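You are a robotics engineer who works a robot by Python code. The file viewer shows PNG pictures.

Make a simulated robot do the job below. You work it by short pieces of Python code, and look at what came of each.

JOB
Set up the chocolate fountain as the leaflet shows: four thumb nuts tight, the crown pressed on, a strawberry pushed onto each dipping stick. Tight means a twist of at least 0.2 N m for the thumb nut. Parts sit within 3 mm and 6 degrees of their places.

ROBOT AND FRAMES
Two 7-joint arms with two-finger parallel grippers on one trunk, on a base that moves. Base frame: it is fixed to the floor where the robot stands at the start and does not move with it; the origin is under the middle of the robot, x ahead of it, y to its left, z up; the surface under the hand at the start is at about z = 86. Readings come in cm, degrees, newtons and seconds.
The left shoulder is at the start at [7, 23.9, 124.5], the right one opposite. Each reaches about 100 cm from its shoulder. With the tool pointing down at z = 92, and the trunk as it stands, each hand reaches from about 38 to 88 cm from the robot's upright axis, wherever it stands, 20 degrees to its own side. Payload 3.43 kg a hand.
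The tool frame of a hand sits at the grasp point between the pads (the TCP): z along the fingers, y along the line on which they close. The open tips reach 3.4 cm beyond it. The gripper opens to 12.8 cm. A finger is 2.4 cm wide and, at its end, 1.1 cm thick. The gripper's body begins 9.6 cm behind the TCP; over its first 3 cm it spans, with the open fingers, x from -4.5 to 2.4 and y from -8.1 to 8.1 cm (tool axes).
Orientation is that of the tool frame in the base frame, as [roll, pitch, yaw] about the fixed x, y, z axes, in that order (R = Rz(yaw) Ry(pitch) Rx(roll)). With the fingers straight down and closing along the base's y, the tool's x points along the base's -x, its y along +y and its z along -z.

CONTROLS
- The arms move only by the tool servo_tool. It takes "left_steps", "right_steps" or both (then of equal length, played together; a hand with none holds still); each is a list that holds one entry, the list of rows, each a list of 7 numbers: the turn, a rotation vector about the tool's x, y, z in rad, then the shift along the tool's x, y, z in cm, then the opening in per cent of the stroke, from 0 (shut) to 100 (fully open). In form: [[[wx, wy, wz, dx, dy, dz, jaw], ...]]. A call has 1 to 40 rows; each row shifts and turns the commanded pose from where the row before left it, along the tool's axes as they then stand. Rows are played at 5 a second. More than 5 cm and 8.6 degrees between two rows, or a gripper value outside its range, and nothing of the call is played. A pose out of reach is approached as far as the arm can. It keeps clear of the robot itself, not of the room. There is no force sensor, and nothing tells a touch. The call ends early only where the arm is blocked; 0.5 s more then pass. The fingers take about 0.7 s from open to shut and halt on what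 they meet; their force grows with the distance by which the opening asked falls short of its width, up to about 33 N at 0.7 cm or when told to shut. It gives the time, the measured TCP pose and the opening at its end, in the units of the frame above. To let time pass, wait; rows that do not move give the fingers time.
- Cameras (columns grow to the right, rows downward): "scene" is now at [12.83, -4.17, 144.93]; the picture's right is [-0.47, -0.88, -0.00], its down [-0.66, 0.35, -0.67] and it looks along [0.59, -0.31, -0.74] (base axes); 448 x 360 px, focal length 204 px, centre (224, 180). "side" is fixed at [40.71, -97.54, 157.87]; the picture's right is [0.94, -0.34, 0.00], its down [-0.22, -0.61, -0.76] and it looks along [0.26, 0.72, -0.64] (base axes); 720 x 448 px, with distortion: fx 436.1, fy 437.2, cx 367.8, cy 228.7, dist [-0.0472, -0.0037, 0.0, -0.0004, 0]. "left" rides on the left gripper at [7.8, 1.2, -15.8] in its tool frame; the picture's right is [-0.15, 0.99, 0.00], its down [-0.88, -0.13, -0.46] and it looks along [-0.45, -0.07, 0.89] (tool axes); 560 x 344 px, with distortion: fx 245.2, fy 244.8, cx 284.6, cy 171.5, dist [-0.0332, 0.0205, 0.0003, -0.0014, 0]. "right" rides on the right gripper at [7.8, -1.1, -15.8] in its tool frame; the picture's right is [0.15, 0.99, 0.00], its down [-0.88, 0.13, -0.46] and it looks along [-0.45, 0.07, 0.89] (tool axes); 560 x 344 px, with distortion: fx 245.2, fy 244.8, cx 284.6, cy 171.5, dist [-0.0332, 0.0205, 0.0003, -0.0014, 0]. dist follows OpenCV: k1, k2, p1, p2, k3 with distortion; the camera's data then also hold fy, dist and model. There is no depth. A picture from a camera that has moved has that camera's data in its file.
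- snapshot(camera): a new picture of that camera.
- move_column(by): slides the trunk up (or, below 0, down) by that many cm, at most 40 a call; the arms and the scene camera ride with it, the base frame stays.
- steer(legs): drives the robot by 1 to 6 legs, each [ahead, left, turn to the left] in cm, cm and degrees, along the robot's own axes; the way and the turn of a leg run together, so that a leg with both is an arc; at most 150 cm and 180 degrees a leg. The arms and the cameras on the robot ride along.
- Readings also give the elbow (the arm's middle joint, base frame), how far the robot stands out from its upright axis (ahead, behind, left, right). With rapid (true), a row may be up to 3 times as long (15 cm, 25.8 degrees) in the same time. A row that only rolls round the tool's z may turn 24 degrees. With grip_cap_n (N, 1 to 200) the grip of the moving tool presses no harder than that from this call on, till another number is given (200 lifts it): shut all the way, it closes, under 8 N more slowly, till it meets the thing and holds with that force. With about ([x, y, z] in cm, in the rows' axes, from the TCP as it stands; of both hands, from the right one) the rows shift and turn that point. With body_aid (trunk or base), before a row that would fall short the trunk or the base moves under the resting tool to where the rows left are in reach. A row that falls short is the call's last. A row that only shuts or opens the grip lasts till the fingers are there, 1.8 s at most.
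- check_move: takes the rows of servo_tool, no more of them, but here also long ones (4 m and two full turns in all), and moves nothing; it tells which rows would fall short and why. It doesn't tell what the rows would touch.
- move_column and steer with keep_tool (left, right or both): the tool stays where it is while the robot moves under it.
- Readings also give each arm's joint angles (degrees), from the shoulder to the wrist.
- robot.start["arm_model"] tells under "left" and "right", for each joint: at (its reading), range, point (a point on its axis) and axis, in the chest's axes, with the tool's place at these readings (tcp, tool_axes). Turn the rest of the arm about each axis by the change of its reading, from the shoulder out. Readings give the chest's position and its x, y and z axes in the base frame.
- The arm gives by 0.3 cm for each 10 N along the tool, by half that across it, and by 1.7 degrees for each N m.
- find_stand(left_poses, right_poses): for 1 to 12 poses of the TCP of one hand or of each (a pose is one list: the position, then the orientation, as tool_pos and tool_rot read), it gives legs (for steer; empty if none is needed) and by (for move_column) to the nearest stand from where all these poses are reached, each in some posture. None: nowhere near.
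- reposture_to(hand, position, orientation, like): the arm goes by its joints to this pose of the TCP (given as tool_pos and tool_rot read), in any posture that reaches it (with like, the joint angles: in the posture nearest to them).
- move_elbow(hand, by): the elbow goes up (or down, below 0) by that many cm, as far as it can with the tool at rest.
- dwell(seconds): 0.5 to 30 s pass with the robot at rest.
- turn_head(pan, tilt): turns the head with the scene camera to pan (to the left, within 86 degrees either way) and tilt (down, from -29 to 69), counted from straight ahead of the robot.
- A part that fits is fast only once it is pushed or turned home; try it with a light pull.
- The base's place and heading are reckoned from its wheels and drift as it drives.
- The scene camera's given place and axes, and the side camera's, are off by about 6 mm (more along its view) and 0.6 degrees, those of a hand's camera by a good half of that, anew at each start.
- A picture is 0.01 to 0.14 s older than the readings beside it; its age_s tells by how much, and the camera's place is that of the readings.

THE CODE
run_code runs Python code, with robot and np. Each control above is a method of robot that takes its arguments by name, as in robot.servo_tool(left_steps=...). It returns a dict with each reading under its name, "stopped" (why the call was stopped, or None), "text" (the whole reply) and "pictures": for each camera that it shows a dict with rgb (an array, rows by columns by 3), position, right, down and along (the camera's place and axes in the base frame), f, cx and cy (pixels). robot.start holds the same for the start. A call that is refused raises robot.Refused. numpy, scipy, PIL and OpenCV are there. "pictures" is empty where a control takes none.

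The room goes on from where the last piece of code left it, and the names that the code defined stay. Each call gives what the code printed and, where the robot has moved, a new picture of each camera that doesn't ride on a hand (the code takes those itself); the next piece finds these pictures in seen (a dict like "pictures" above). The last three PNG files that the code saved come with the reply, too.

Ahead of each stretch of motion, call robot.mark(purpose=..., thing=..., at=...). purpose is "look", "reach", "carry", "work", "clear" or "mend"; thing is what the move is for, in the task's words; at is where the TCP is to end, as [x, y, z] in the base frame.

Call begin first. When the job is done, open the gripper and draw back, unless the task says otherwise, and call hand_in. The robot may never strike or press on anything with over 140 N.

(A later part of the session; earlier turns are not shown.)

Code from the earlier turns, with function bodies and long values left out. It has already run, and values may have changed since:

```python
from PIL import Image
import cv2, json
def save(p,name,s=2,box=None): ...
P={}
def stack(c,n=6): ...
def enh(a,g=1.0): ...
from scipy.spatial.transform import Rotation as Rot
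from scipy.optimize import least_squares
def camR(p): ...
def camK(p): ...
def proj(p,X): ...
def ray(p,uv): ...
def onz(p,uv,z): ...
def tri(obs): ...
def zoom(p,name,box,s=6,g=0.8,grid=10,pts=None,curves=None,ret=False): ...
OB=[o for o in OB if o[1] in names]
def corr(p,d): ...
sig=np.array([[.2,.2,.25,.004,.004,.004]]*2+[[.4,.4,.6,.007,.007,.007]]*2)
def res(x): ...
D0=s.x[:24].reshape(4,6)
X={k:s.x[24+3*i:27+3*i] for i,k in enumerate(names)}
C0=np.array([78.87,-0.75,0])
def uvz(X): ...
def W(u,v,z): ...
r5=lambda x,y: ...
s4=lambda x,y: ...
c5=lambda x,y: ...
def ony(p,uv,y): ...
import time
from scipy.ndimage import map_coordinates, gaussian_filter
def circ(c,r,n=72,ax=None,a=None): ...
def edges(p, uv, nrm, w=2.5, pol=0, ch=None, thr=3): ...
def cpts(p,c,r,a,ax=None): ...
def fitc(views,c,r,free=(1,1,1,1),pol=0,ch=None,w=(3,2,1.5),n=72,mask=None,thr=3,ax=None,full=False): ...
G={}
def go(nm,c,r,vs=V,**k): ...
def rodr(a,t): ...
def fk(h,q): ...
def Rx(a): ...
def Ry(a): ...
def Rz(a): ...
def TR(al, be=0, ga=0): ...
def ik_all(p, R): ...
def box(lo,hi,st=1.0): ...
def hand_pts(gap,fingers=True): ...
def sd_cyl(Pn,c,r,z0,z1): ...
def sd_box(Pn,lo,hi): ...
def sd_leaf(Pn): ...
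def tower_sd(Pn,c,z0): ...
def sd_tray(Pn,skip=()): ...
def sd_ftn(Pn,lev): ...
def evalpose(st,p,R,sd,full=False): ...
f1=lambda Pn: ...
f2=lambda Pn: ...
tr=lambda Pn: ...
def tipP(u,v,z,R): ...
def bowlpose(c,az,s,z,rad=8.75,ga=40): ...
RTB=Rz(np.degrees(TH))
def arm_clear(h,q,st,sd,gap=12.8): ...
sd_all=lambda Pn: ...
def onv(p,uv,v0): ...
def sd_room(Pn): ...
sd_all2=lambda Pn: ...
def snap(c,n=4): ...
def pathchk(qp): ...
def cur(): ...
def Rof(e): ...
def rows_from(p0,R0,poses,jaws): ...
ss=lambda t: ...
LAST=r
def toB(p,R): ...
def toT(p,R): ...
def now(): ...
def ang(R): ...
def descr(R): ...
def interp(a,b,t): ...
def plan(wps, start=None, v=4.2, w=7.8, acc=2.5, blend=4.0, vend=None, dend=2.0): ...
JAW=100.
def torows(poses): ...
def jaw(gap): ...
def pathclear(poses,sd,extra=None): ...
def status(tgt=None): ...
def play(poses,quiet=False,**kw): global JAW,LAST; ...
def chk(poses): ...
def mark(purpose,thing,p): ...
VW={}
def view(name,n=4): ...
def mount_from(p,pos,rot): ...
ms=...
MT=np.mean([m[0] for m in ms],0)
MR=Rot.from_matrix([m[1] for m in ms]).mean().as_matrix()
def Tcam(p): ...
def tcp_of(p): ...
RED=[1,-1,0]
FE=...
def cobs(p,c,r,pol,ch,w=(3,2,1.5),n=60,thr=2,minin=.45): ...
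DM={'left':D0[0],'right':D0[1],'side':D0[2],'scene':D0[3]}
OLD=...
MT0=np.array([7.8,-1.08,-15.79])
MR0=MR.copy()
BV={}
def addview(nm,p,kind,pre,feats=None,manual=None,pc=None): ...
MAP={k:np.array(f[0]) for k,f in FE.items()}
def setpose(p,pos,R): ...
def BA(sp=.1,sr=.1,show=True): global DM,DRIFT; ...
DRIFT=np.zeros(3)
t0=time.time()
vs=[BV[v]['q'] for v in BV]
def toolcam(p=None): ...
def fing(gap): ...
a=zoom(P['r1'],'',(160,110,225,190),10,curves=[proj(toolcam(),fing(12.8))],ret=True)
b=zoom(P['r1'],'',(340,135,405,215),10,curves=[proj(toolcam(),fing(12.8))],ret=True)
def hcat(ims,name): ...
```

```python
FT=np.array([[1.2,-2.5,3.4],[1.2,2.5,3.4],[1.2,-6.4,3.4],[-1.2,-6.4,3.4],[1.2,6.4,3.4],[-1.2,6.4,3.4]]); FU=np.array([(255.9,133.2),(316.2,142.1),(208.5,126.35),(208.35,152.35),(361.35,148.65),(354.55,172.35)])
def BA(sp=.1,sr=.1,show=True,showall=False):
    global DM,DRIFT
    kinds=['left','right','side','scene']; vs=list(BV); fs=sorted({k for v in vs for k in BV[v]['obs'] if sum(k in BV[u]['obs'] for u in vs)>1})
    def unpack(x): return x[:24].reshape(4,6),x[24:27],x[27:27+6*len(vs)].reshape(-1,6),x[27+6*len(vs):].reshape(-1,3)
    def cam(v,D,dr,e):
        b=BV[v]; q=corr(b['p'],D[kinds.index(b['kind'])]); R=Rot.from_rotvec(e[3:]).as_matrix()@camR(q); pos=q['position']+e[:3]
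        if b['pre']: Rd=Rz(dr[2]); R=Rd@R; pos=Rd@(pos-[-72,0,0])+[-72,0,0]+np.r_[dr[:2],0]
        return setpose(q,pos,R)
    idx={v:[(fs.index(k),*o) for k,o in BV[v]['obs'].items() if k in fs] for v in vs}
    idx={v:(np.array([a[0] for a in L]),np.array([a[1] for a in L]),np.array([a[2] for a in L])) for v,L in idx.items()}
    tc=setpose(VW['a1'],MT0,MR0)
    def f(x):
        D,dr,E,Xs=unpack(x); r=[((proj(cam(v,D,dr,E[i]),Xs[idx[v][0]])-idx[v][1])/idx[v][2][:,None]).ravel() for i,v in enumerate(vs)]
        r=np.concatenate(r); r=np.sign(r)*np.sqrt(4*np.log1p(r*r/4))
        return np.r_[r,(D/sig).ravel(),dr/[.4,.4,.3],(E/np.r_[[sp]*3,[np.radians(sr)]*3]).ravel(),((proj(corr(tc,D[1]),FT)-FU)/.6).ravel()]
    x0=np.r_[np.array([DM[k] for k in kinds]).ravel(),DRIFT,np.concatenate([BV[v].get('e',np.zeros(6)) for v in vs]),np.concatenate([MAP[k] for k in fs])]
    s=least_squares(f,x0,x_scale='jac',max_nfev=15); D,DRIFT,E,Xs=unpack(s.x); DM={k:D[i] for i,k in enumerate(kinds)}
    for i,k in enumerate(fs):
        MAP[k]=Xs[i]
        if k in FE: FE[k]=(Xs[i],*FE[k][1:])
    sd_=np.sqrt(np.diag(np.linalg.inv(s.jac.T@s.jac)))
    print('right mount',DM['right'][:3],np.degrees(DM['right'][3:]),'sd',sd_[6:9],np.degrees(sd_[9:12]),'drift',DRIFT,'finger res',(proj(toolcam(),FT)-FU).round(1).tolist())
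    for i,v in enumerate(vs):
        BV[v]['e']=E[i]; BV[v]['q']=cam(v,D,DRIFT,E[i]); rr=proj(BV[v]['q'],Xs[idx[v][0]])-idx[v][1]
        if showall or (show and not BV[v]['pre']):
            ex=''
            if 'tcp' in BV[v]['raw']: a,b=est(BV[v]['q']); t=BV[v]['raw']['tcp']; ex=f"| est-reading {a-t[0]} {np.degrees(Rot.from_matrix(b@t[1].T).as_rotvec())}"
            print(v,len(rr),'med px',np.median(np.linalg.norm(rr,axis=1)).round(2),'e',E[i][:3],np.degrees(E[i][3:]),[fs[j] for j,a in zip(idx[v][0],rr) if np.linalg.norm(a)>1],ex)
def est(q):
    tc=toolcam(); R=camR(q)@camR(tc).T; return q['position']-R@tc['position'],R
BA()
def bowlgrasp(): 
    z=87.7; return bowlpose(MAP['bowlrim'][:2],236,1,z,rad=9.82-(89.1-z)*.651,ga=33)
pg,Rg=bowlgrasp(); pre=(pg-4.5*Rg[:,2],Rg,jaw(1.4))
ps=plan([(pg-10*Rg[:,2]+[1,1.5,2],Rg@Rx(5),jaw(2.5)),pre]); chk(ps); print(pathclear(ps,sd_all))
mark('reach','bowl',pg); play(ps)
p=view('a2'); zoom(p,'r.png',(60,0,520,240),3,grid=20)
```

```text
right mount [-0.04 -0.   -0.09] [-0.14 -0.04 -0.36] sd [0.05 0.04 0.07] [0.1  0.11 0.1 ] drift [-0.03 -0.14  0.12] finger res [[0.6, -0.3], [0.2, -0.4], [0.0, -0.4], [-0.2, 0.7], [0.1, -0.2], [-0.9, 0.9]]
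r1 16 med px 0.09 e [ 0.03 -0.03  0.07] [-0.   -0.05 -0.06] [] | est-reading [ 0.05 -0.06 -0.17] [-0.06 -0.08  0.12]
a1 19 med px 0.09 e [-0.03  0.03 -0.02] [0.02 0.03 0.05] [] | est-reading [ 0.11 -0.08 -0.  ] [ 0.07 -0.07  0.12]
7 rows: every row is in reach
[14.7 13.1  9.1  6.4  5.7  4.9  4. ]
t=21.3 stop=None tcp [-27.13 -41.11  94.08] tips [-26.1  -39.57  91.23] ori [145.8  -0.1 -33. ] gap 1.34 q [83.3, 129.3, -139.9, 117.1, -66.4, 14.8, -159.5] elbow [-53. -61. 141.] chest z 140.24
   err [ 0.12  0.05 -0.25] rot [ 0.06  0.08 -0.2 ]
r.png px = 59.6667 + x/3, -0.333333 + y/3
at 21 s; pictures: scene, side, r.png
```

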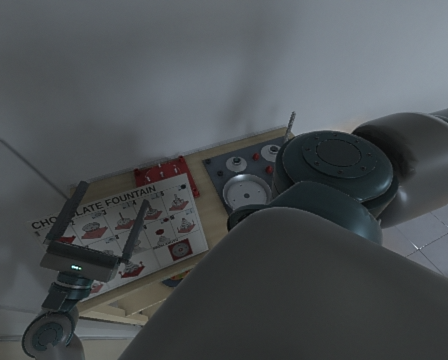

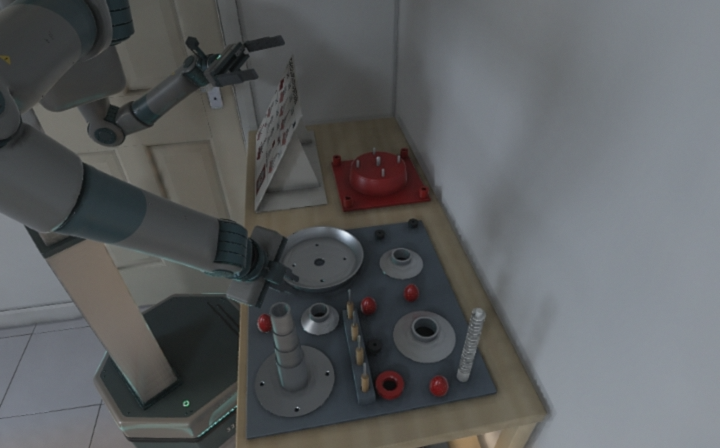

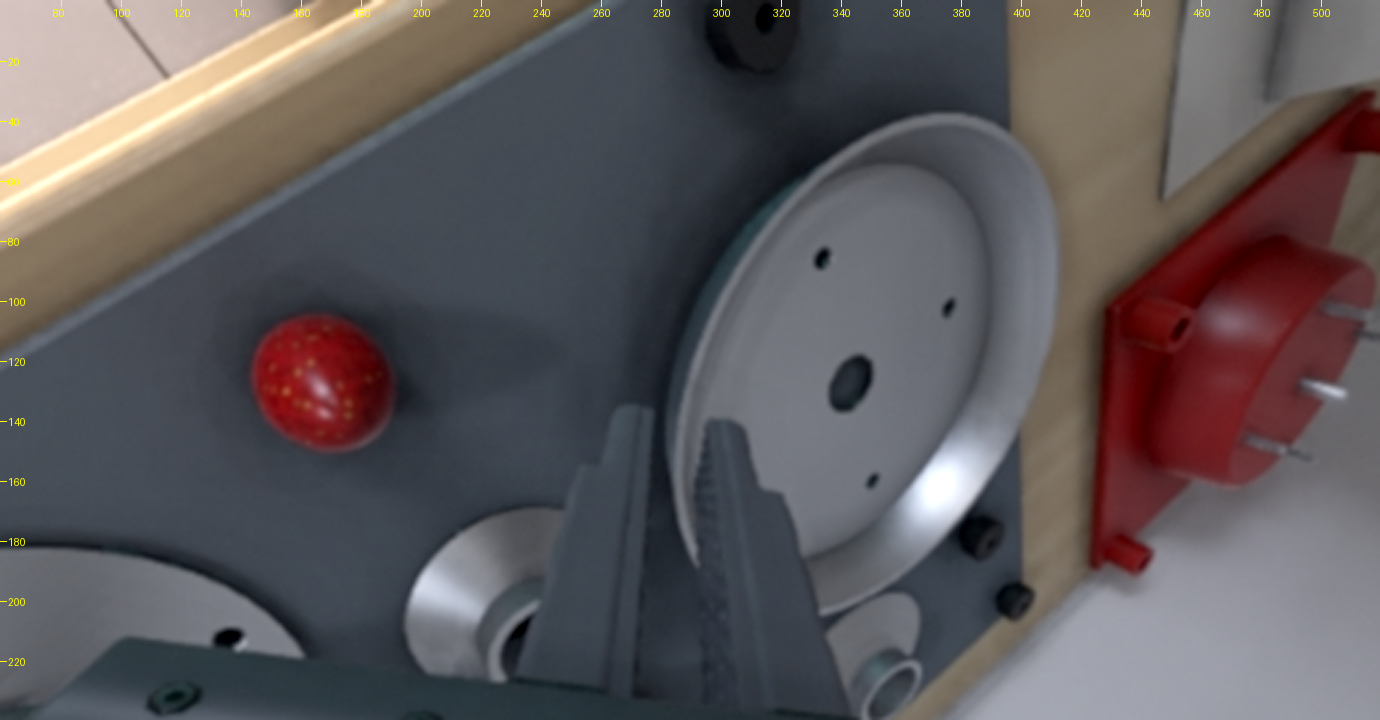

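```python
print(addview('a2',VW['a2'],'right',False,feats=['bowlrim','bC','bN','bF','bL','n1','n2','n3','kNR','tierSskirt','tierMin','tL']))
BA()
q=BV['a2']['q']
zoom(q,'r.png',(255,25,425,220),6,curves=[proj(q,circ([*MAP['bowlrim'][:2],z],r,90)) for z,r in ((89.1,10.03),(89.1,9.64),(87.0,8.2),(86.5,8.33))])
pg,Rg=bowlgrasp(); pp=pg-MAP['bowlrim']*[1,1,0]+[0,0,5.2]
up=np.array([0,0,1.]); ps=plan([(pg,Rg,jaw(1.4),0),(pg+up*10,Rg,0),(pp+up*5,Rg,0,2),(pp,Rg,0)]); chk(ps); print(pathclear(ps,tr))
print(LAST['text'])
```

```text
['bowlrim', 'tierMin', 'bN', 'bF', 'bL', 'tL', 'n1', 'n2', 'kNR']
right mount [-0.05 -0.02 -0.1 ] [-0.2  -0.01 -0.4 ] sd [0.04 0.04 0.07] [0.1 0.1 0.1] drift [ 0.02 -0.15  0.14] finger res [[0.6, -0.3], [0.2, -0.4], [0.1, -0.4], [-0.1, 0.6], [0.1, -0.2], [-1.0, 0.9]]
r1 16 med px 0.09 e [ 0.04 -0.02  0.08] [-0.01 -0.06 -0.05] [] | est-reading [ 0.06 -0.05 -0.15] [-0.06 -0.09  0.13]
a1 19 med px 0.1 e [ 0.02  0.05 -0.01] [0.05 0.03 0.08] [] | est-reading [ 0.16 -0.05  0.  ] [ 0.09 -0.07  0.14]
a2 9 med px 0.16 e [-0.07 -0.02  0.  ] [-0.05 -0.03 -0.03] [] | est-reading [-0.1  -0.15  0.08] [-0.19 -0.13  0.15]
r.png px = 254.583 + x/6, 24.5833 + y/6
15 rows: every row is in reach
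[ 5.4  5.5  6.1  6.5  8.7 11.8 13.5 14.8 12.   9.8  9.   5.3  2.4  2.3  2.6]
time: 21.3
left_tool_pos: [52.88, 15.13, 119.63]
left_tool_rot: [-45.4, -66.5, -179.4]
left_finger_gap: 12.82
left_joint angles: [5.2, 7.6, -35.6, 122.4, -99.5, 32.8, -73.4]
left_elbow: [7.96, 39.38, 98.36]
right_tool_pos: [45.45, -36.93, 94.08]
right_tool_rot: [147.0, -0.1, 136.5]
right_finger_gap: 1.34
right_joint angles: [83.3, 129.3, -139.9, 117.1, -66.4, 14.8, -159.5]
right_elbow: [16.56, -52.04, 140.69]
right joints allow a turn about the tool's z of: [360.0, -20.0]
trunk travel left (down, up): [-88.5, 5.5]
robot x, y, heading: [7.78, 8.42, 25.7]
stands out: [51.5, 29.9, 35.5, 68.5]
chest position: [8.03, 8.22, 140.24]
chest axes: [[0.9008, 0.4342, -0.0005], [-0.4342, 0.9008, 0.002], [0.0013, -0.0015, 1.0]]
head pan, tilt: [-57.9, 51.9]
at 21 s; pictures: scene, side, r.png
```

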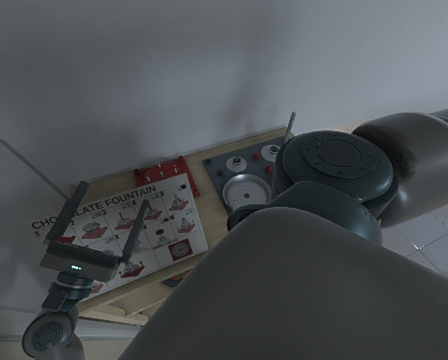

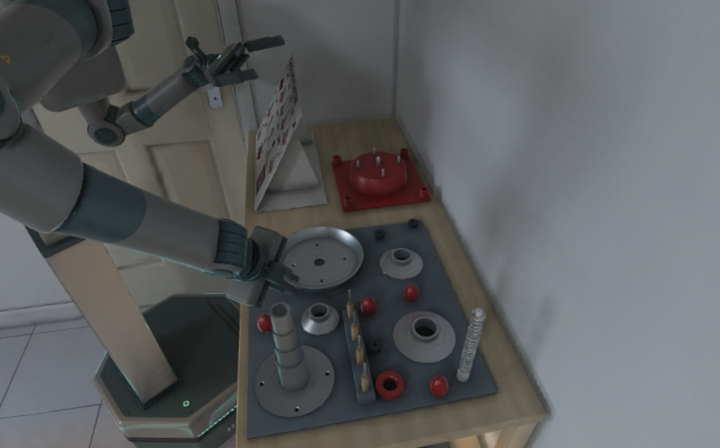

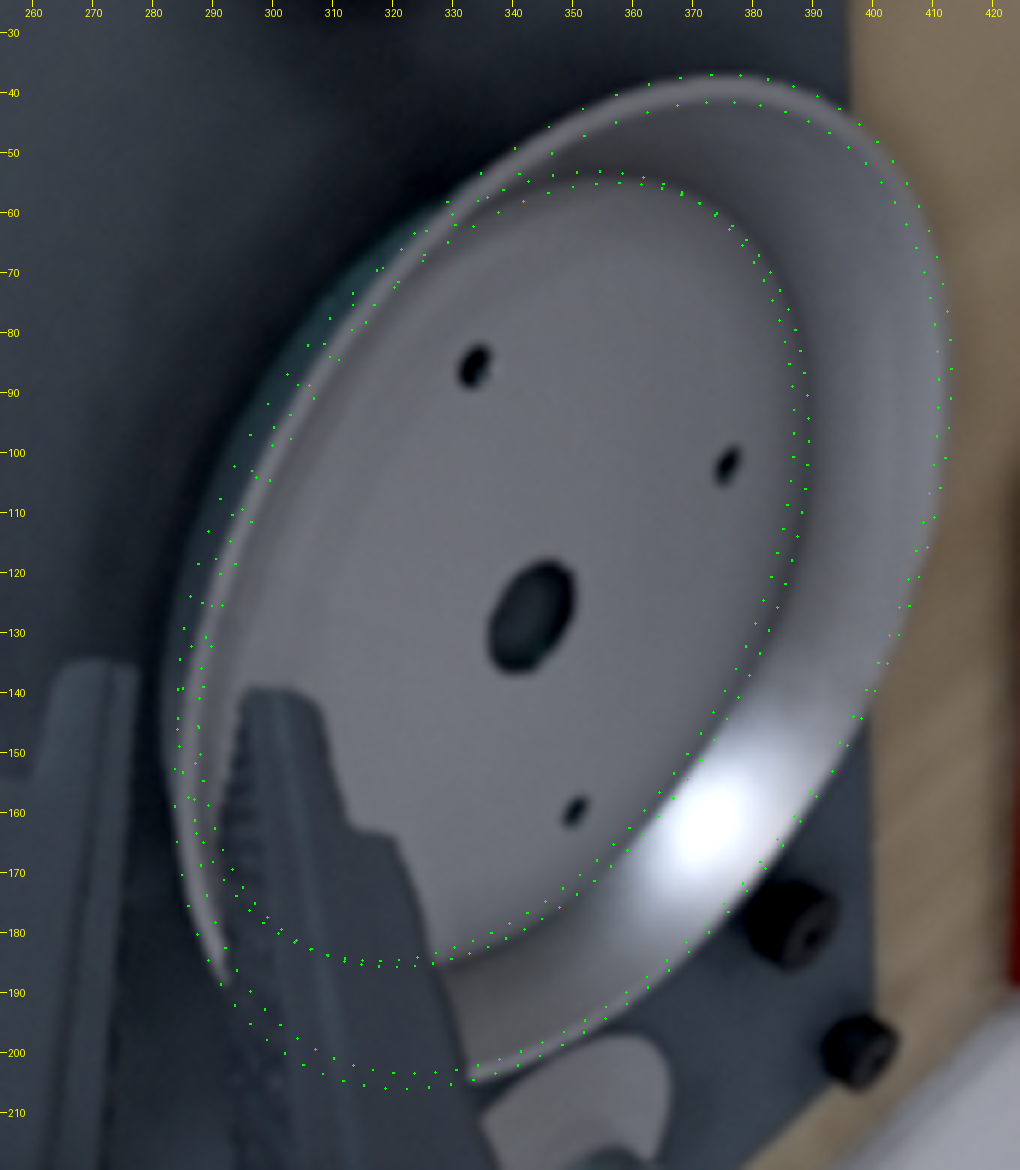

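```python
CUR=est(BV['a2']['q'])
def rd(): return toT(np.array(LAST['right_tool_pos']),Rof(LAST['right_tool_rot']))
def now(): return CUR
def camtcp():
    p=robot.snapshot(camera='right')['pictures']['right']; R=camR(p)@MR0.T; return toT(p['position']-R@MT0,R)
def status(tgt=None):
    p,R=rd(); s=f"t={LAST['time']} stop={LAST['stopped']} read tips {p+3.4*R[:,2]} ori {descr(R)} gap {LAST['right_finger_gap']} q {LAST['right_joint angles']} elbow {uvz(np.array(LAST['right_elbow'])).round()} chest z {LAST['chest position'][2]}"
    if tgt is not None:
        a,b=camtcp(); s+=f"\n   read-cmd {p-tgt[0]} rot {np.degrees(Rot.from_matrix(R@tgt[1].T).as_rotvec())} | cam-cmd {a-tgt[0]} rot {np.degrees(Rot.from_matrix(b@tgt[1].T).as_rotvec())}"
    print(s)
def play(poses,quiet=False,**kw):
    global LAST,JAW,CUR
    rows=torows(poses)
    for i in range(0,len(rows),40):
        r=robot.servo_tool(right_steps=[rows[i:i+40]],**kw); LAST=r; JAW=rows[i:i+40][-1][6]
        if r['stopped']: print('STOPPED',r['text']); CUR=rd(); break
    else: CUR=poses[-1][:2]
    if not quiet: status(poses[-1])
    return r
def view(name,n=4):
    p=snap('right',n); p['tcp']=rd(); p['cmd']=CUR; p['gap']=LAST['right_finger_gap']; VW[name]=p; return p
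def hold(j,n=1,at=None): a=at or CUR; return [(a[0],a[1],j)]*n
z=87.65; pg,Rg=bowlpose(MAP['bowlrim'][:2],236,1,z,rad=9.83-(89.1-z)*.61,ga=31.5)
ps=plan([(pg,Rg,jaw(1.3))],v=1.6); mark('reach','bowl',pg); play(ps)
p=view('a3'); 
play(hold(0,1)); p=view('a4')
hcat([zoom(VW[k],'',(240,10,450,230),3.5,ret=True,grid=20) for k in ('a3','a4')],'r.png')
```

```text
t=23.1 stop=None read tips [-24.93 -37.31  87.8 ] ori [145.9   0.  -31.7] gap 1.34 q [96.3, 129.8, -146.9, 115.2, -91.1, 19.7, -137.7] elbow [-54. -61. 135.] chest z 140.73
   read-cmd [-0.13  0.26  0.14] rot [ 0.17 -0.11 -0.1 ] | cam-cmd [-0.03  0.09  0.05] rot [ 0.02 -0.02 -0.03]
t=24.7 stop=None read tips [-24.67 -37.34  87.81] ori [146.    0.  -31.5] gap 0.49 q [96.2, 129.4, -146.8, 115.2, -91.5, 19.8, -137.0] elbow [-53. -60. 135.] chest z 140.62
   read-cmd [0.14 0.23 0.16] rot [ 0. -0.  0.] | cam-cmd [0.21 0.1  0.12] rot [-0.01  0.02 -0.06]
at 25 s; pictures: scene, side, r.png
```

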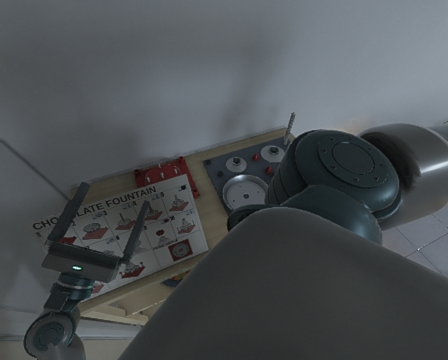

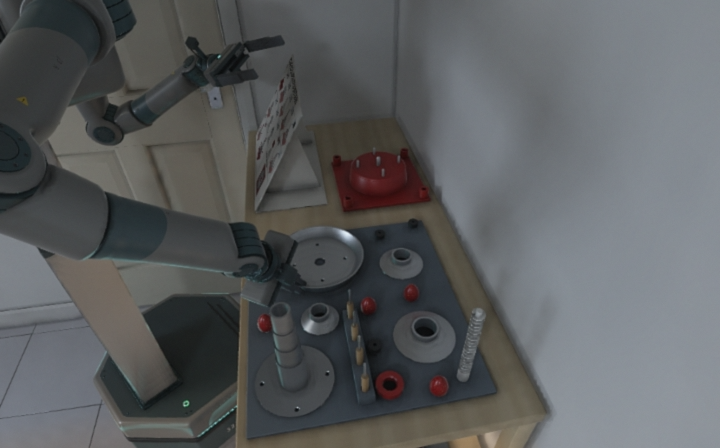

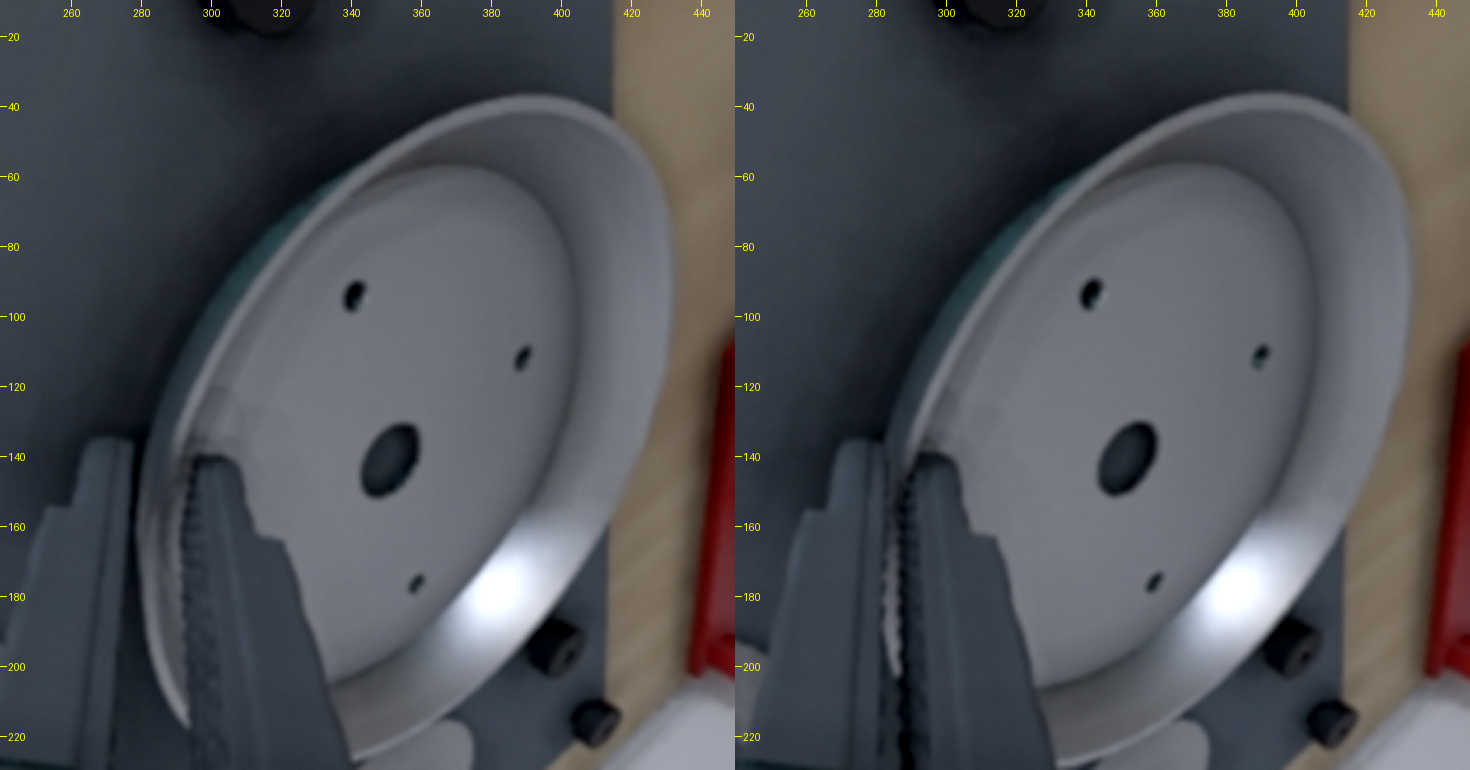

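```python
def handmask(gap,pad=2):
    tc=toolcam(); m=np.zeros((344,560),np.uint8); g=gap/2
    for s in (1,-1):
        for B in (box([-1.25,g,-.6],[1.25,g+1.15,3.45]),box([-1.3,g,-9.6],[1.3,g+1.9,.1])):
            cv2.fillConvexPoly(m,cv2.convexHull(proj(tc,B*[1,s,1]).round().astype(np.int32)),1)
    cv2.fillConvexPoly(m,np.array([[30,250],[58,222],[80,204],[470,250],[560,300],[560,344],[0,344]],np.int32),1)
    return cv2.dilate(m,np.ones((2*pad+1,2*pad+1),np.uint8))>0
def fitpose(views,model,T0,free=(1,1,1,1,1,1),w=(4,2.5,1.5,1.5),prior=None,fs=.25,dbg=False):
    # views: (camera, mask or None); model: (centre, r, pol, ch, n, weight[, angle range]); T0=(p,R); increments in part axes
    p0,R0=T0; x=np.zeros(6); fr=np.array(free,bool)
    def pose(x): return p0+R0@x[:3],R0@Rot.from_rotvec(x[3:]).as_matrix()
    for ww in w:
        E=[]; pp,RR=pose(x)
        for cam,mk in views:
            for m in model:
                c,r,pol,ch,n,wt=m[:6]; a=np.linspace(0,2*np.pi,n,endpoint=False) if len(m)<7 else np.radians(np.linspace(*m[6],n))
                L=circ(c,r,a=a); uv=proj(cam,L@RR.T+pp); tg=proj(cam,circ(c,r,a=a+.01)@RR.T+pp)-uv; nr=np.c_[tg[:,1],-tg[:,0]]; nr/=np.linalg.norm(nr,axis=1,keepdims=True)
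                nr*=np.sign(((uv-proj(cam,RR@np.array(c,float)+pp))*nr).sum(1))[:,None]
                e,ok,gm=edges(cam,uv,nr,min(ww,max(1.5,r*6)),pol,ch,1.5)
                if mk is not None: ii=np.clip(uv.round().astype(int),0,[mk.shape[1]-1,mk.shape[0]-1]); ok&=~mk[ii[:,1],ii[:,0]]
                if ok.any(): E.append((cam,L[ok],e[ok],nr[ok],wt))
        def f(y):
            z=x.copy(); z[fr]=y; pp,RR=pose(z)
            r=np.concatenate([((proj(cam,L@RR.T+pp)-e)*nr).sum(1) for cam,L,e,nr,wt in E]); wts=np.concatenate([np.full(len(L),wt) for cam,L,e,nr,wt in E])
            f.r=r; r=np.sign(r)*np.sqrt(np.log1p((r/(fs*max(1,ww/1.5)))**2))*wts
            return r if prior is None else np.r_[r,z/np.array(prior)]
        s=least_squares(f,x[fr],x_scale=np.array([.1,.1,.1,.01,.01,.01])[fr]); x[fr]=s.x
    f(x[fr]); info=(len(f.r),int((abs(f.r)<.4).sum()),round(float(np.median(abs(f.r))),2))
    return (pose(x),info,E) if dbg else (pose(x),info)
def mcurves(cam,model,T): return [proj(cam,circ(m[0],m[1],max(12,m[4]//2))@T[1].T+T[0]) for m in model]
H4=[(5.8,0),(0,5.8),(-5.8,0),(0,-5.8)]
BOWL=[((0,0,2.62),10.02,1,None,120,1,(-100,150)),((0,0,2.62),9.64,-1,None,60,.7,(150,330)),((0,0,.42),1.13,-1,None,40,.7)]+[((a,b,.40),.4,-1,None,16,.7) for a,b in H4]
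def tcam(p): return setpose(p,toolcam()['position'],camR(toolcam()))
def inv(T): return -T[1].T@T[0],T[1].T
def mul(A,B): return A[0]+A[1]@B[0],A[1]@B[1]
def rv(R): return np.degrees(Rot.from_matrix(R).as_rotvec())
Tb0=(np.r_[MAP['bowlrim'][:2],86.5],Rz(-.3))
for k in ('a3','a4'):
    T,i=fitpose([(tcam(VW[k]),handmask(VW[k]['gap']))],BOWL,mul(inv(CUR),Tb0)); Tw=mul(CUR,T); print(k,Tw[0],rv(Tw[1]),i); VW[k]['part']=T
mark('carry','bowl',CUR[0]+[0,0,4]); play(plan([(CUR[0]+[0,0,4.],CUR[1],0)],v=1.6))
p=view('a5'); T,i=fitpose([(tcam(p),handmask(p['gap']))],BOWL,VW['a4']['part'],w=(8,5,3,2,1.5)); Tw=mul(CUR,T); print(Tw[0],rv(Tw[1]),i); p['part']=T
hcat([zoom(VW[k],'',(240,10,450,230),3.5,ret=True,grid=20,curves=mcurves(tcam(VW[k]),BOWL,VW[k]['part'])) for k in ('a3','a5')],'r.png')
```

```text
a3 [-19.8  -30.22  86.4 ] [-0.46  0.11 -0.45] (212, 120, 0.31)
a4 [-19.85 -30.19  86.45] [-0.28  0.1  -0.47] (200, 125, 0.29)
t=26.9 stop=None read tips [-24.7  -37.35  91.65] ori [146.1  -0.1 -31.6] gap 0.5 q [90.2, 131.1, -138.7, 119.8, -90.0, 22.3, -135.9] elbow [-55. -61. 138.] chest z 140.5
   read-cmd [0.11 0.22 0.  ] rot [0.14 0.03 0.1 ] | cam-cmd [0.16 0.06 0.15] rot [ 0.06  0.   -0.06]
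[-19.81 -30.12  90.28] [-0.62  0.35 -0.2 ] (196, 129, 0.22)
at 27 s; pictures: scene, side, r.png
```

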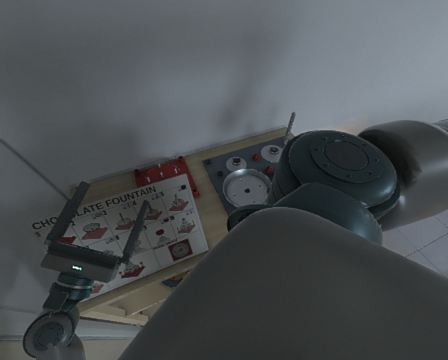

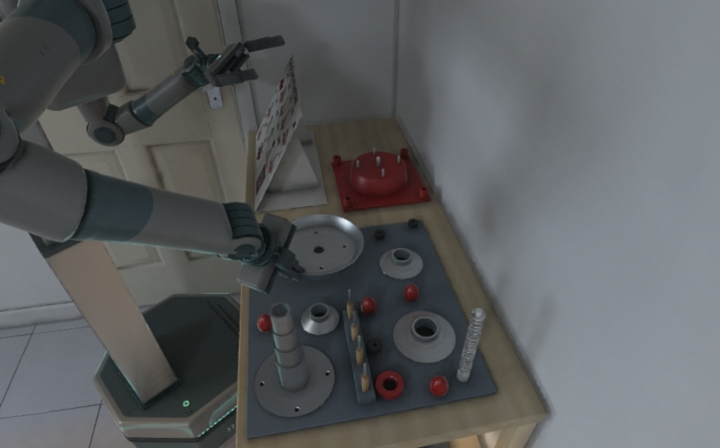

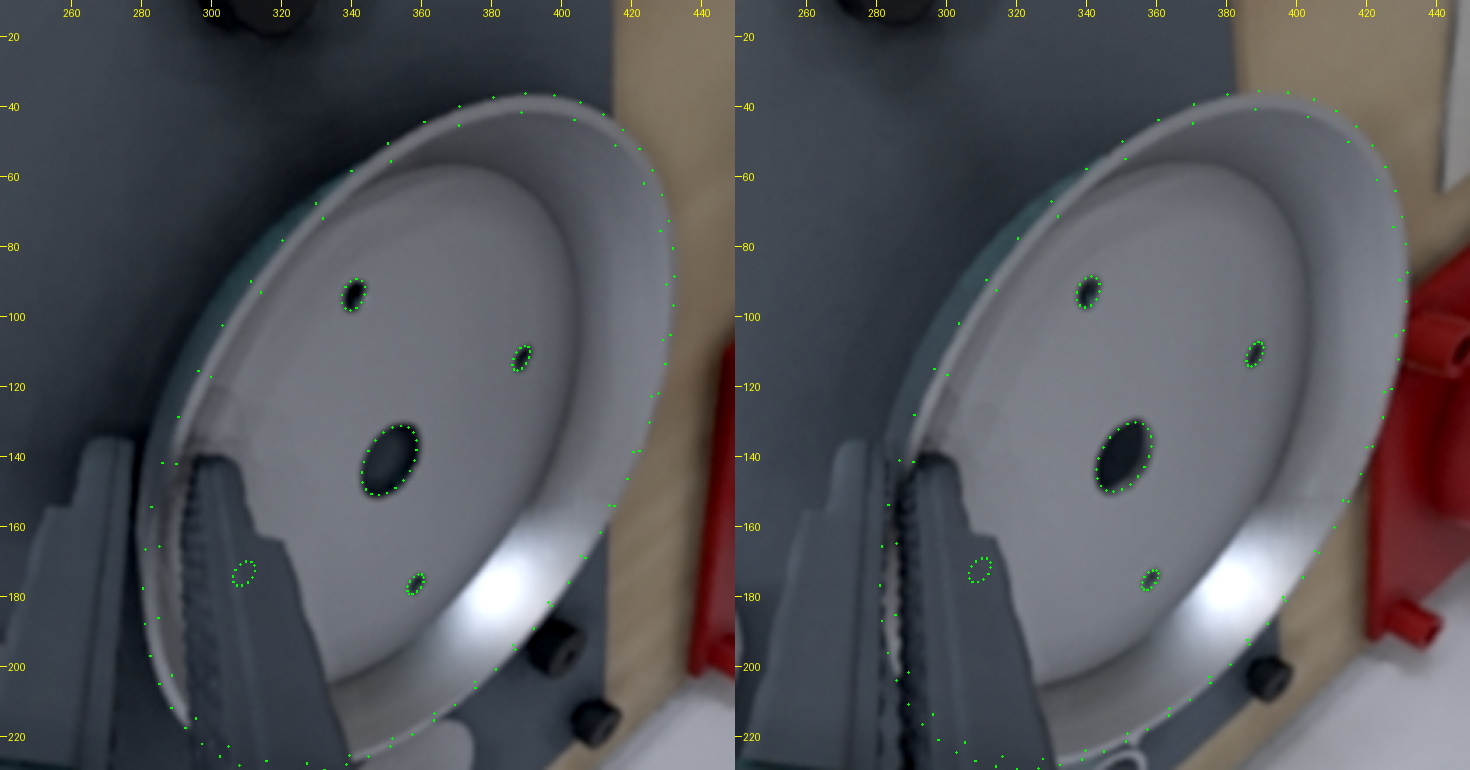

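```python
def Pc(c,r,pol=0,ch=None,n=40,wt=1,ar=None,wm=9): return ('c',np.array(c,float),r,n,ar,dict(pol=pol,ch=ch,wt=wt,wm=wm))
def Pcyl(c,r,z0,z1,pol=0,ch=None,n=6,wt=1,wm=9,r1=None): return ('y',np.array(c[:2],float),r,n,(z0,z1,r if r1 is None else r1),dict(pol=pol,ch=ch,wt=wt,wm=wm))
def Pl(A,B,I,pol=0,ch=None,n=20,wt=1,wm=9): return ('l',np.array(A,float),np.array(B,float),n,np.array(I,float),dict(pol=pol,ch=ch,wt=wt,wm=wm))
def geom(m,cp):
    # points, tangent-shifted points, inside points (part axes); cp camera position in part axes
    if m[0]=='c':
        _,c,r,n,ar,o=m
        if ar is None: a=np.linspace(0,2*np.pi,n,endpoint=False)
        elif isinstance(ar[0],str): a0=np.arctan2(cp[1]-c[1],cp[0]-c[0])+(np.pi if ar[0]=='far' else 0); a=a0+np.radians(np.linspace(-ar[1],ar[1],n))
        else: a=np.radians(np.linspace(*ar,n))
        return circ(c,r,a=a),circ(c,r,a=a+.01),np.tile(c,(n,1))
    if m[0]=='y':
        _,c,r,n,(z0,z1,r1),o=m; d=cp[:2]-c; D=np.linalg.norm(d); a0=np.arctan2(d[1],d[0]); z=np.linspace(z0,z1,n); rr=np.linspace(r,r1,n); k=(r1-r)/(z1-z0)
        da=np.arccos(np.clip((r+k*(cp[2]-z0))/D,-.999,.999)); A=[];B=[];I=[]
        for s in (1,-1):
            e=np.array([np.cos(a0+s*da),np.sin(a0+s*da)]); a=np.c_[c+rr[:,None]*e,z]; A.append(a); B.append(a+.01*np.r_[k*e,1]); I.append(np.c_[np.tile(c,(n,1)),z])
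        return np.concatenate(A),np.concatenate(B),np.concatenate(I)
    _,A,B,n,I,o=m; L=np.linspace(A,B,n); return L,L+.001*(B-A),np.tile(I,(n,1))
def gfit(views,mf,T0,sp=(1,1,1,3,3,3),d0=(),sd=(),w=(3,2,1.5,1.5),fs=.25,thr=1.5,piv=(0,0,0),axes='world'):
    p0,R0=T0; sg=np.r_[sp[:3],np.radians(sp[3:]),sd]; fr=sg>0; x=np.zeros(len(sg)); d0=np.array(d0,float); piv=np.array(piv,float)
    def pose(x):
        R=Rot.from_rotvec(x[3:6]).as_matrix()@R0; return p0+x[:3]+R0@piv-R@piv,R
    for ww in w:
        E=[]; pp,RR=pose(x); M=mf(d0+x[6:])
        for vi,(cam,mk) in enumerate(views):
            cp=RR.T@(cam['position']-pp)
            for mi,m in enumerate(M):
                o=m[-1]; A,B,I=[g@RR.T+pp for g in geom(m,cp)]
                if ((A-cam['position'])@cam['along']).min()<2: continue
                uv=proj(cam,A); tg=proj(cam,B)-uv; nr=np.c_[tg[:,1],-tg[:,0]]; nr/=np.linalg.norm(nr,axis=1,keepdims=True)+1e-12; nr*=np.sign(((uv-proj(cam,I))*nr).sum(1))[:,None]
                Hh,Wd=cam['rgb'].shape[:2]; vis=(uv[:,0]>2)&(uv[:,0]<Wd-3)&(uv[:,1]>2)&(uv[:,1]<Hh-3)
                if mk is not None: ii=np.clip(uv.round().astype(int),0,[Wd-1,Hh-1]); vis&=~mk[ii[:,1],ii[:,0]]
                if not vis.any(): continue
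                e,ok,gm=edges2(cam,uv,nr,min(ww,o['wm']),o['pol'],o['ch'],thr); ok&=vis
                if ok.any(): E.append((vi,mi,ok,e[ok],nr[ok],o['wt']))
        if not E: return T0,d0,dict(n=0)
        wts=np.concatenate([np.full(len(a[3]),a[5]) for a in E])
        def f(y):
            z=x.copy(); z[fr]=y; pp,RR=pose(z); M=mf(d0+z[6:]); cps=[RR.T@(cam['position']-pp) for cam,_ in views]
            f.L=[((proj(views[vi][0],geom(M[mi],cps[vi])[0][ok]@RR.T+pp)-e)*nr).sum(1) for vi,mi,ok,e,nr,wt in E]; r=f.r=np.concatenate(f.L)
            return np.r_[np.sign(r)*np.sqrt(np.log1p((r/(fs*max(1,ww/1.5)))**2))*wts,y/sg[fr]]
        s=least_squares(f,x[fr],x_scale='jac',max_nfev=12); x[fr]=s.x
    f(x[fr]); sdv=np.zeros(len(x)); sdv[fr]=np.sqrt(np.diag(np.linalg.inv(s.jac.T@s.jac))); sdv[3:6]*=57.3
    gfit.E=E; gfit.L=f.L
    return pose(x),d0+x[6:],dict(n=len(f.r),inl=int((abs(f.r)<.4).sum()),med=round(float(np.median(abs(f.r))),2),sd=sdv.round(3).tolist())
from scipy.ndimage import spline_filter
_SP={}
def edges2(p,uv,nrm,w,pol,ch,thr):
    k=id(p['rgb'])
    if k not in _SP: _SP[k]=(p['rgb'],[spline_filter(p['rgb'][...,c].astype(float),3,mode='nearest') for c in range(3)])
    sp=_SP[k][1]; t=np.arange(-w-.5,w+.501,.125); S=uv[:,None,:]+t[None,:,None]*nrm[:,None,:]
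    v=np.stack([map_coordinates(sp[c],[S[...,1],S[...,0]],order=3,mode='nearest',prefilter=False) for c in range(3)],-1); g=v[:,:-8]-v[:,8:]; t=t[4:-4]
    if ch is not None: g=g@np.array(ch,float); g=g*pol if pol else abs(g)
    elif pol: g=g.mean(-1)*pol
    else: g=np.linalg.norm(g,axis=-1)/1.7
    i=g.argmax(1); gm=g.max(1); ok=(i>0)&(i<len(t)-1)&(gm>thr)
    return uv+t[i][:,None]*nrm,ok,gm
def gcurves(cam,M,T): cp=T[1].T@(cam['position']-T[0]); return [proj(cam,geom(m,cp)[0]@T[1].T+T[0]) for m in M]
GB=[0,.5,.5]; S4=[(1,1),(1,-1),(-1,1),(-1,-1)]
def basem(d):
    zt,rt,zk,rko,rki,ks,rs,rsh,hp,zp=d
    M=[Pc((0,0,zt),rt,0,None,60,.5,('far',70),wm=2)]
    for a,b in S4: M+=[Pc((a*ks,b*ks,zk),rki,-1,[1,0,0],20,.7,wm=2),Pc((a*ks,b*ks,zk),rko,1,[1,0,0],16,.5,('far',80),wm=2)]
    for a,b in H4: M.append(Pcyl((a,b),rs,zt+.4,zt+1.7,1,GB,5,wm=2))
    M.append(Pcyl((0,0),rsh,zt+.4,zt+1.8,1,GB,5,wm=2))
    c=[(hp,hp,zp),(hp,-hp,zp),(-hp,-hp,zp),(-hp,hp,zp)]
    for i in range(4): A,B=np.array(c[i]),np.array(c[(i+1)%4]); M.append(Pl(A+(B-A)*.15,B-(B-A)*.15,(0,0,zp),1,[1,-1,0],16,.5,wm=2))
    return M
vs=[(BV[v]['q'],handmask(BV[v]['raw'].get('gap',12.8)) if BV[v]['kind']=='right' else None) for v in ('side','left','left_b','r1','a1','a2')]
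t0=time.time()
TBASE,DB,i=gfit(vs,basem,(np.array([-.15,-.13,0]),Rz(.3)),sp=(.3,.3,0,0,0,1),d0=(91.55,7.3,89.2,1.2,.7,10.3,.3,.5,11.8,86.6),sd=(.3,.3,.3,.2,.2,.2,.1,.2,.3,.3))
print(TBASE[0],rv(TBASE[1]),DB,i,time.time()-t0)
M=basem(DB)
hcat([zoom(BV['a1']['q'],'',(370,90,500,225),6,ret=True,curves=gcurves(BV['a1']['q'],M,TBASE)),zoom(BV['a2']['q'],'',(415,20,545,200),4.5,ret=True,curves=gcurves(BV['a2']['q'],M,TBASE))],'r.png')
hcat([zoom(BV['left']['q'],'',(250,85,385,205),6,ret=True,curves=gcurves(BV['left']['q'],M,TBASE)),zoom(BV['side']['q'],'',(325,140,440,220),6,ret=True,curves=gcurves(BV['side']['q'],M,TBASE))],'s.png')
```

```text
[ 0.02 -0.11  0.  ] [0.   0.   0.43] [91.39  7.67 89.23  1.25  0.62 10.32  0.31  0.36 11.98 86.67] {'n': 1598, 'inl': 1211, 'med': 0.24, 'sd': [0.007, 0.007, 0.0, 0.0, 0.0, 0.028, 0.021, 0.02, 0.01, 0.016, 0.006, 0.006, 0.005, 0.015, 0.012, 0.024]} 29.552417516708374
at 27 s; pictures: r.png, s.png
```

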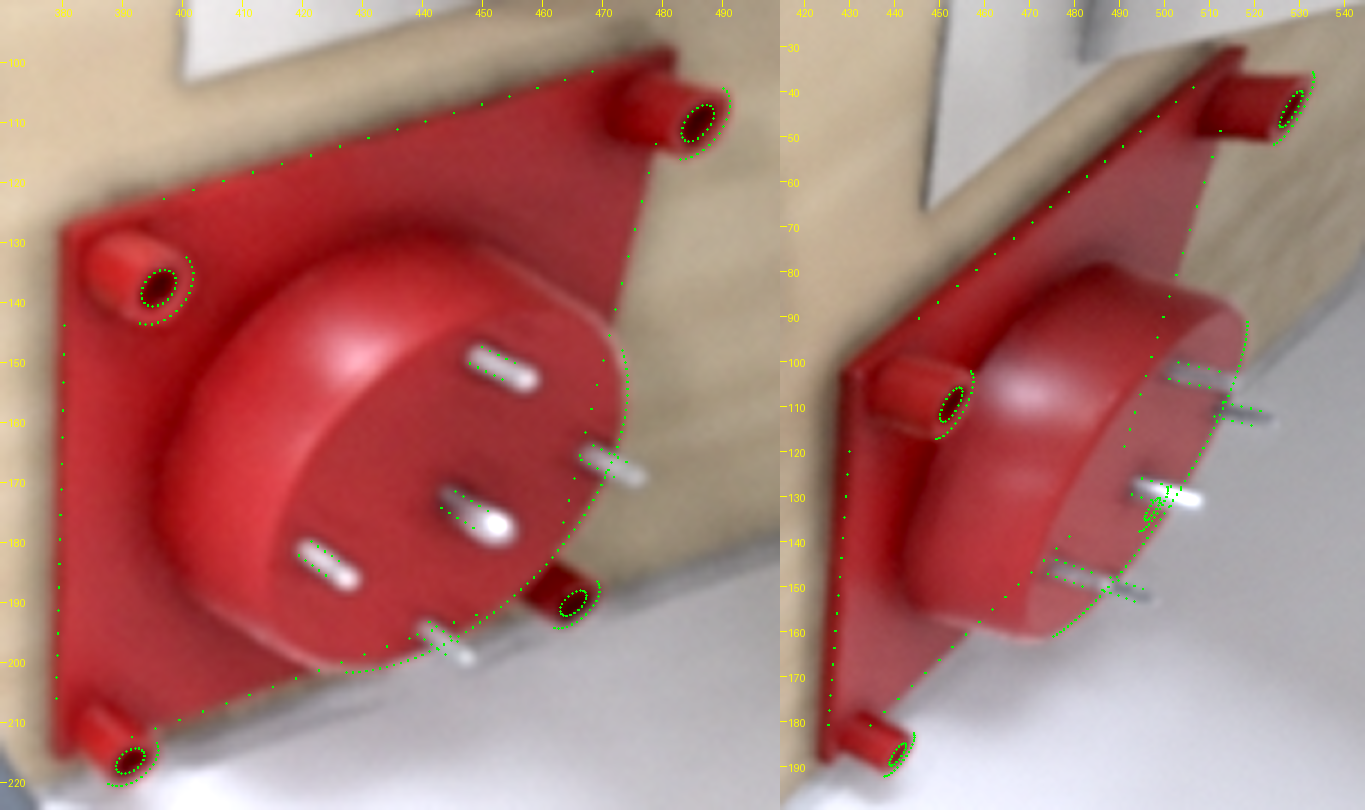

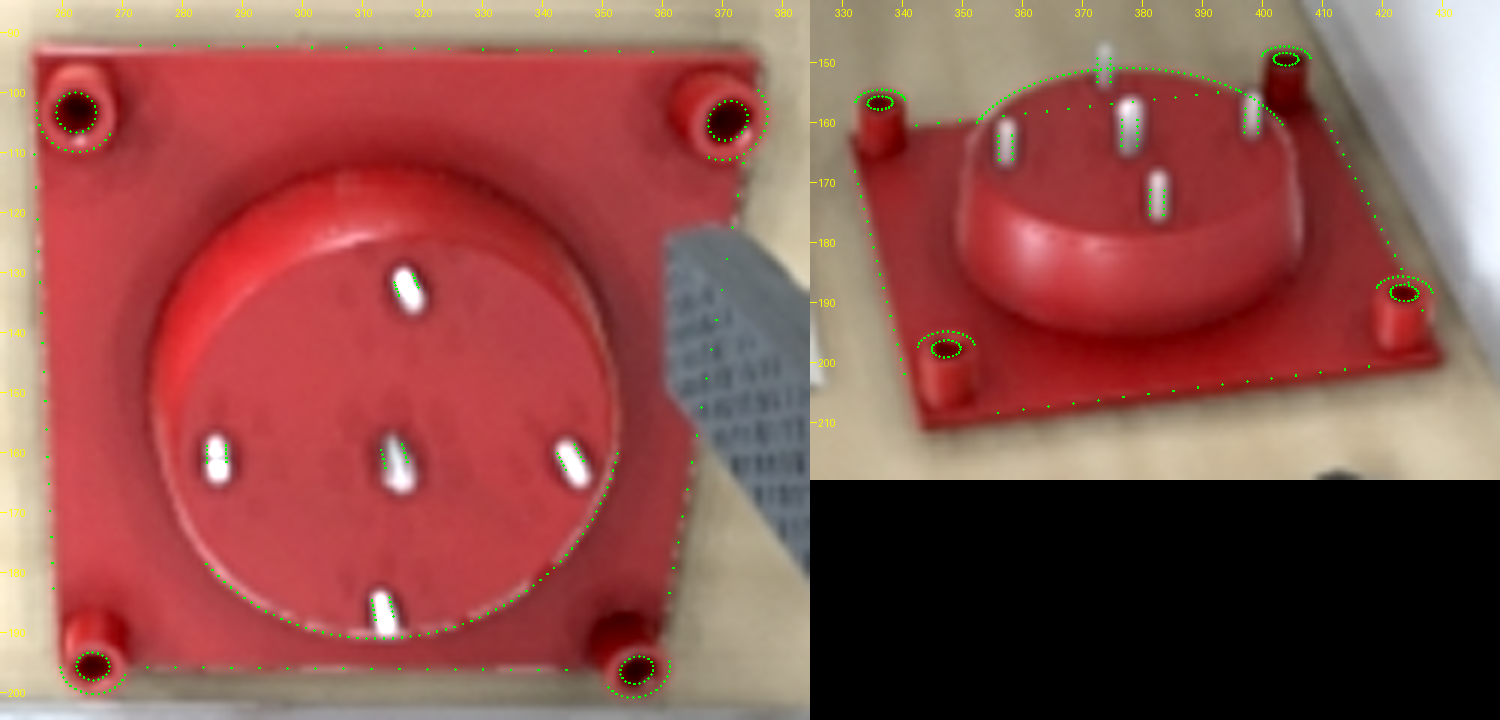

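```python
print({k:MAP[k].round(2).tolist() for k in MAP if k[0]=='k'},np.mean([MAP[k] for k in MAP if k[0]=='k'],0))
GRIP=VW['a5']['part']   # bowl in tool axes
def handfor(Tpart,grip=None): return mul(Tpart,inv(grip or GRIP))
bias=Rot.from_rotvec(np.radians([-.4,.1,0])).as_matrix()
Rb=bias@Rz(.43)
A=handfor((np.array([-5,-23,96.]),Rb)); B=handfor((np.array([0,-.1,95.2]),Rb))
ps=plan([(*A,0,10),(*B,0)],v=3.2,acc=3)
ex=np.concatenate([circ([0,0,2.6],10,40),circ([0,0,0],8.5,40)])@GRIP[1].T+GRIP[0]
chk(ps); print(pathclear(ps,tr,ex)); print([ (mul(x[:2],GRIP)[0]).round(1).tolist() for x in ps])
```

```text
{'kNL': [-10.38, 10.11, 89.27], 'kNR': [-10.22, -10.5, 89.2], 'kFL': [10.27, 10.22, 89.33], 'kFR': [10.39, -10.39, 89.25]} [ 0.01 -0.14 89.26]
16 rows: every row is in reach
[6.4 6.6 7.3 8.6 7.8 8.2 7.8 7.1 6.4 5.7 5.5 5.9 6.  4.3 3.  2.6]
[[-19.3, -29.9, 90.5], [-18.0, -29.2, 91.0], [-15.8, -28.2, 91.8], [-13.3, -27.0, 92.8], [-10.7, -25.6, 93.8], [-8.4, -23.9, 94.6], [-6.4, -21.8, 95.2], [-4.8, -19.2, 95.6], [-3.7, -16.4, 95.7], [-2.9, -13.5, 95.7], [-2.3, -10.6, 95.6], [-1.6, -7.6, 95.5], [-1.0, -4.7, 95.4], [-0.5, -2.2, 95.3], [-0.1, -0.7, 95.2], [0.0, -0.1, 95.2]]
at 27 s; pictures: scene, side
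```

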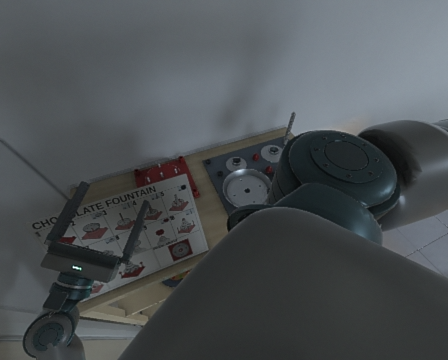

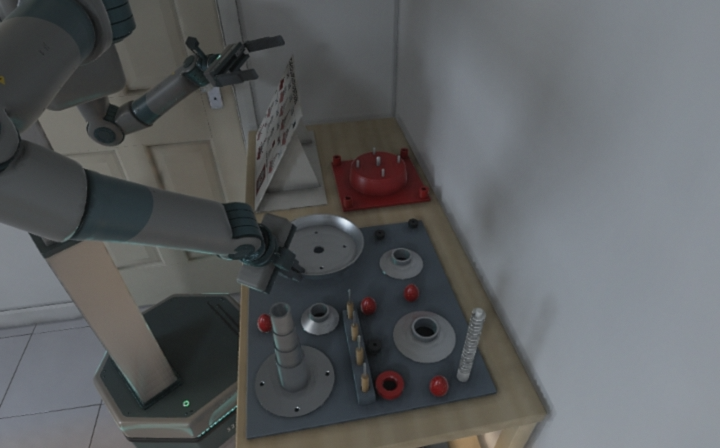

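```python
mark('carry','bowl',B[0]-[0,0,3.8]); play(ps)
p=view('b1'); ps_=snap('side',4); VW['b1s']=ps_
SIDE=BV['side']['q']
def sidecam(p): return setpose(p,SIDE['position'],camR(SIDE))
def camat(p,T): tc=toolcam(); return setpose(p,T[0]+T[1]@tc['position'],T[1]@camR(tc))
q=camat(p,CUR); zoom(q,'r.png',(170,0,450,240),5,curves=gcurves(q,M,TBASE)+mcurves(q,BOWL,mul(CUR,GRIP)))
q=sidecam(ps_); zoom(q,'s.png',(315,115,445,220),9,curves=gcurves(q,M,TBASE)+mcurves(q,BOWL,mul(CUR,GRIP)))
```

```text
t=31.0 stop=None read tips [-4.85 -7.58 96.72] ori [146.4   0.1 -32. ] gap 0.5 q [83.9, 81.2, -120.6, 120.9, -136.3, 32.6, -47.9] elbow [-20. -47. 138.] chest z 140.51
   read-cmd [0.06 0.04 0.19] rot [ 0.14 -0.11 -0.23] | cam-cmd [0.06 0.11 0.22] rot [ 0.04 -0.2  -0.23]
r.png px = 169.6 + x/5, -0.4 + y/5
s.png px = 314.556 + x/9, 114.556 + y/9
at 31 s; pictures: scene, side, r.png, s.png
```

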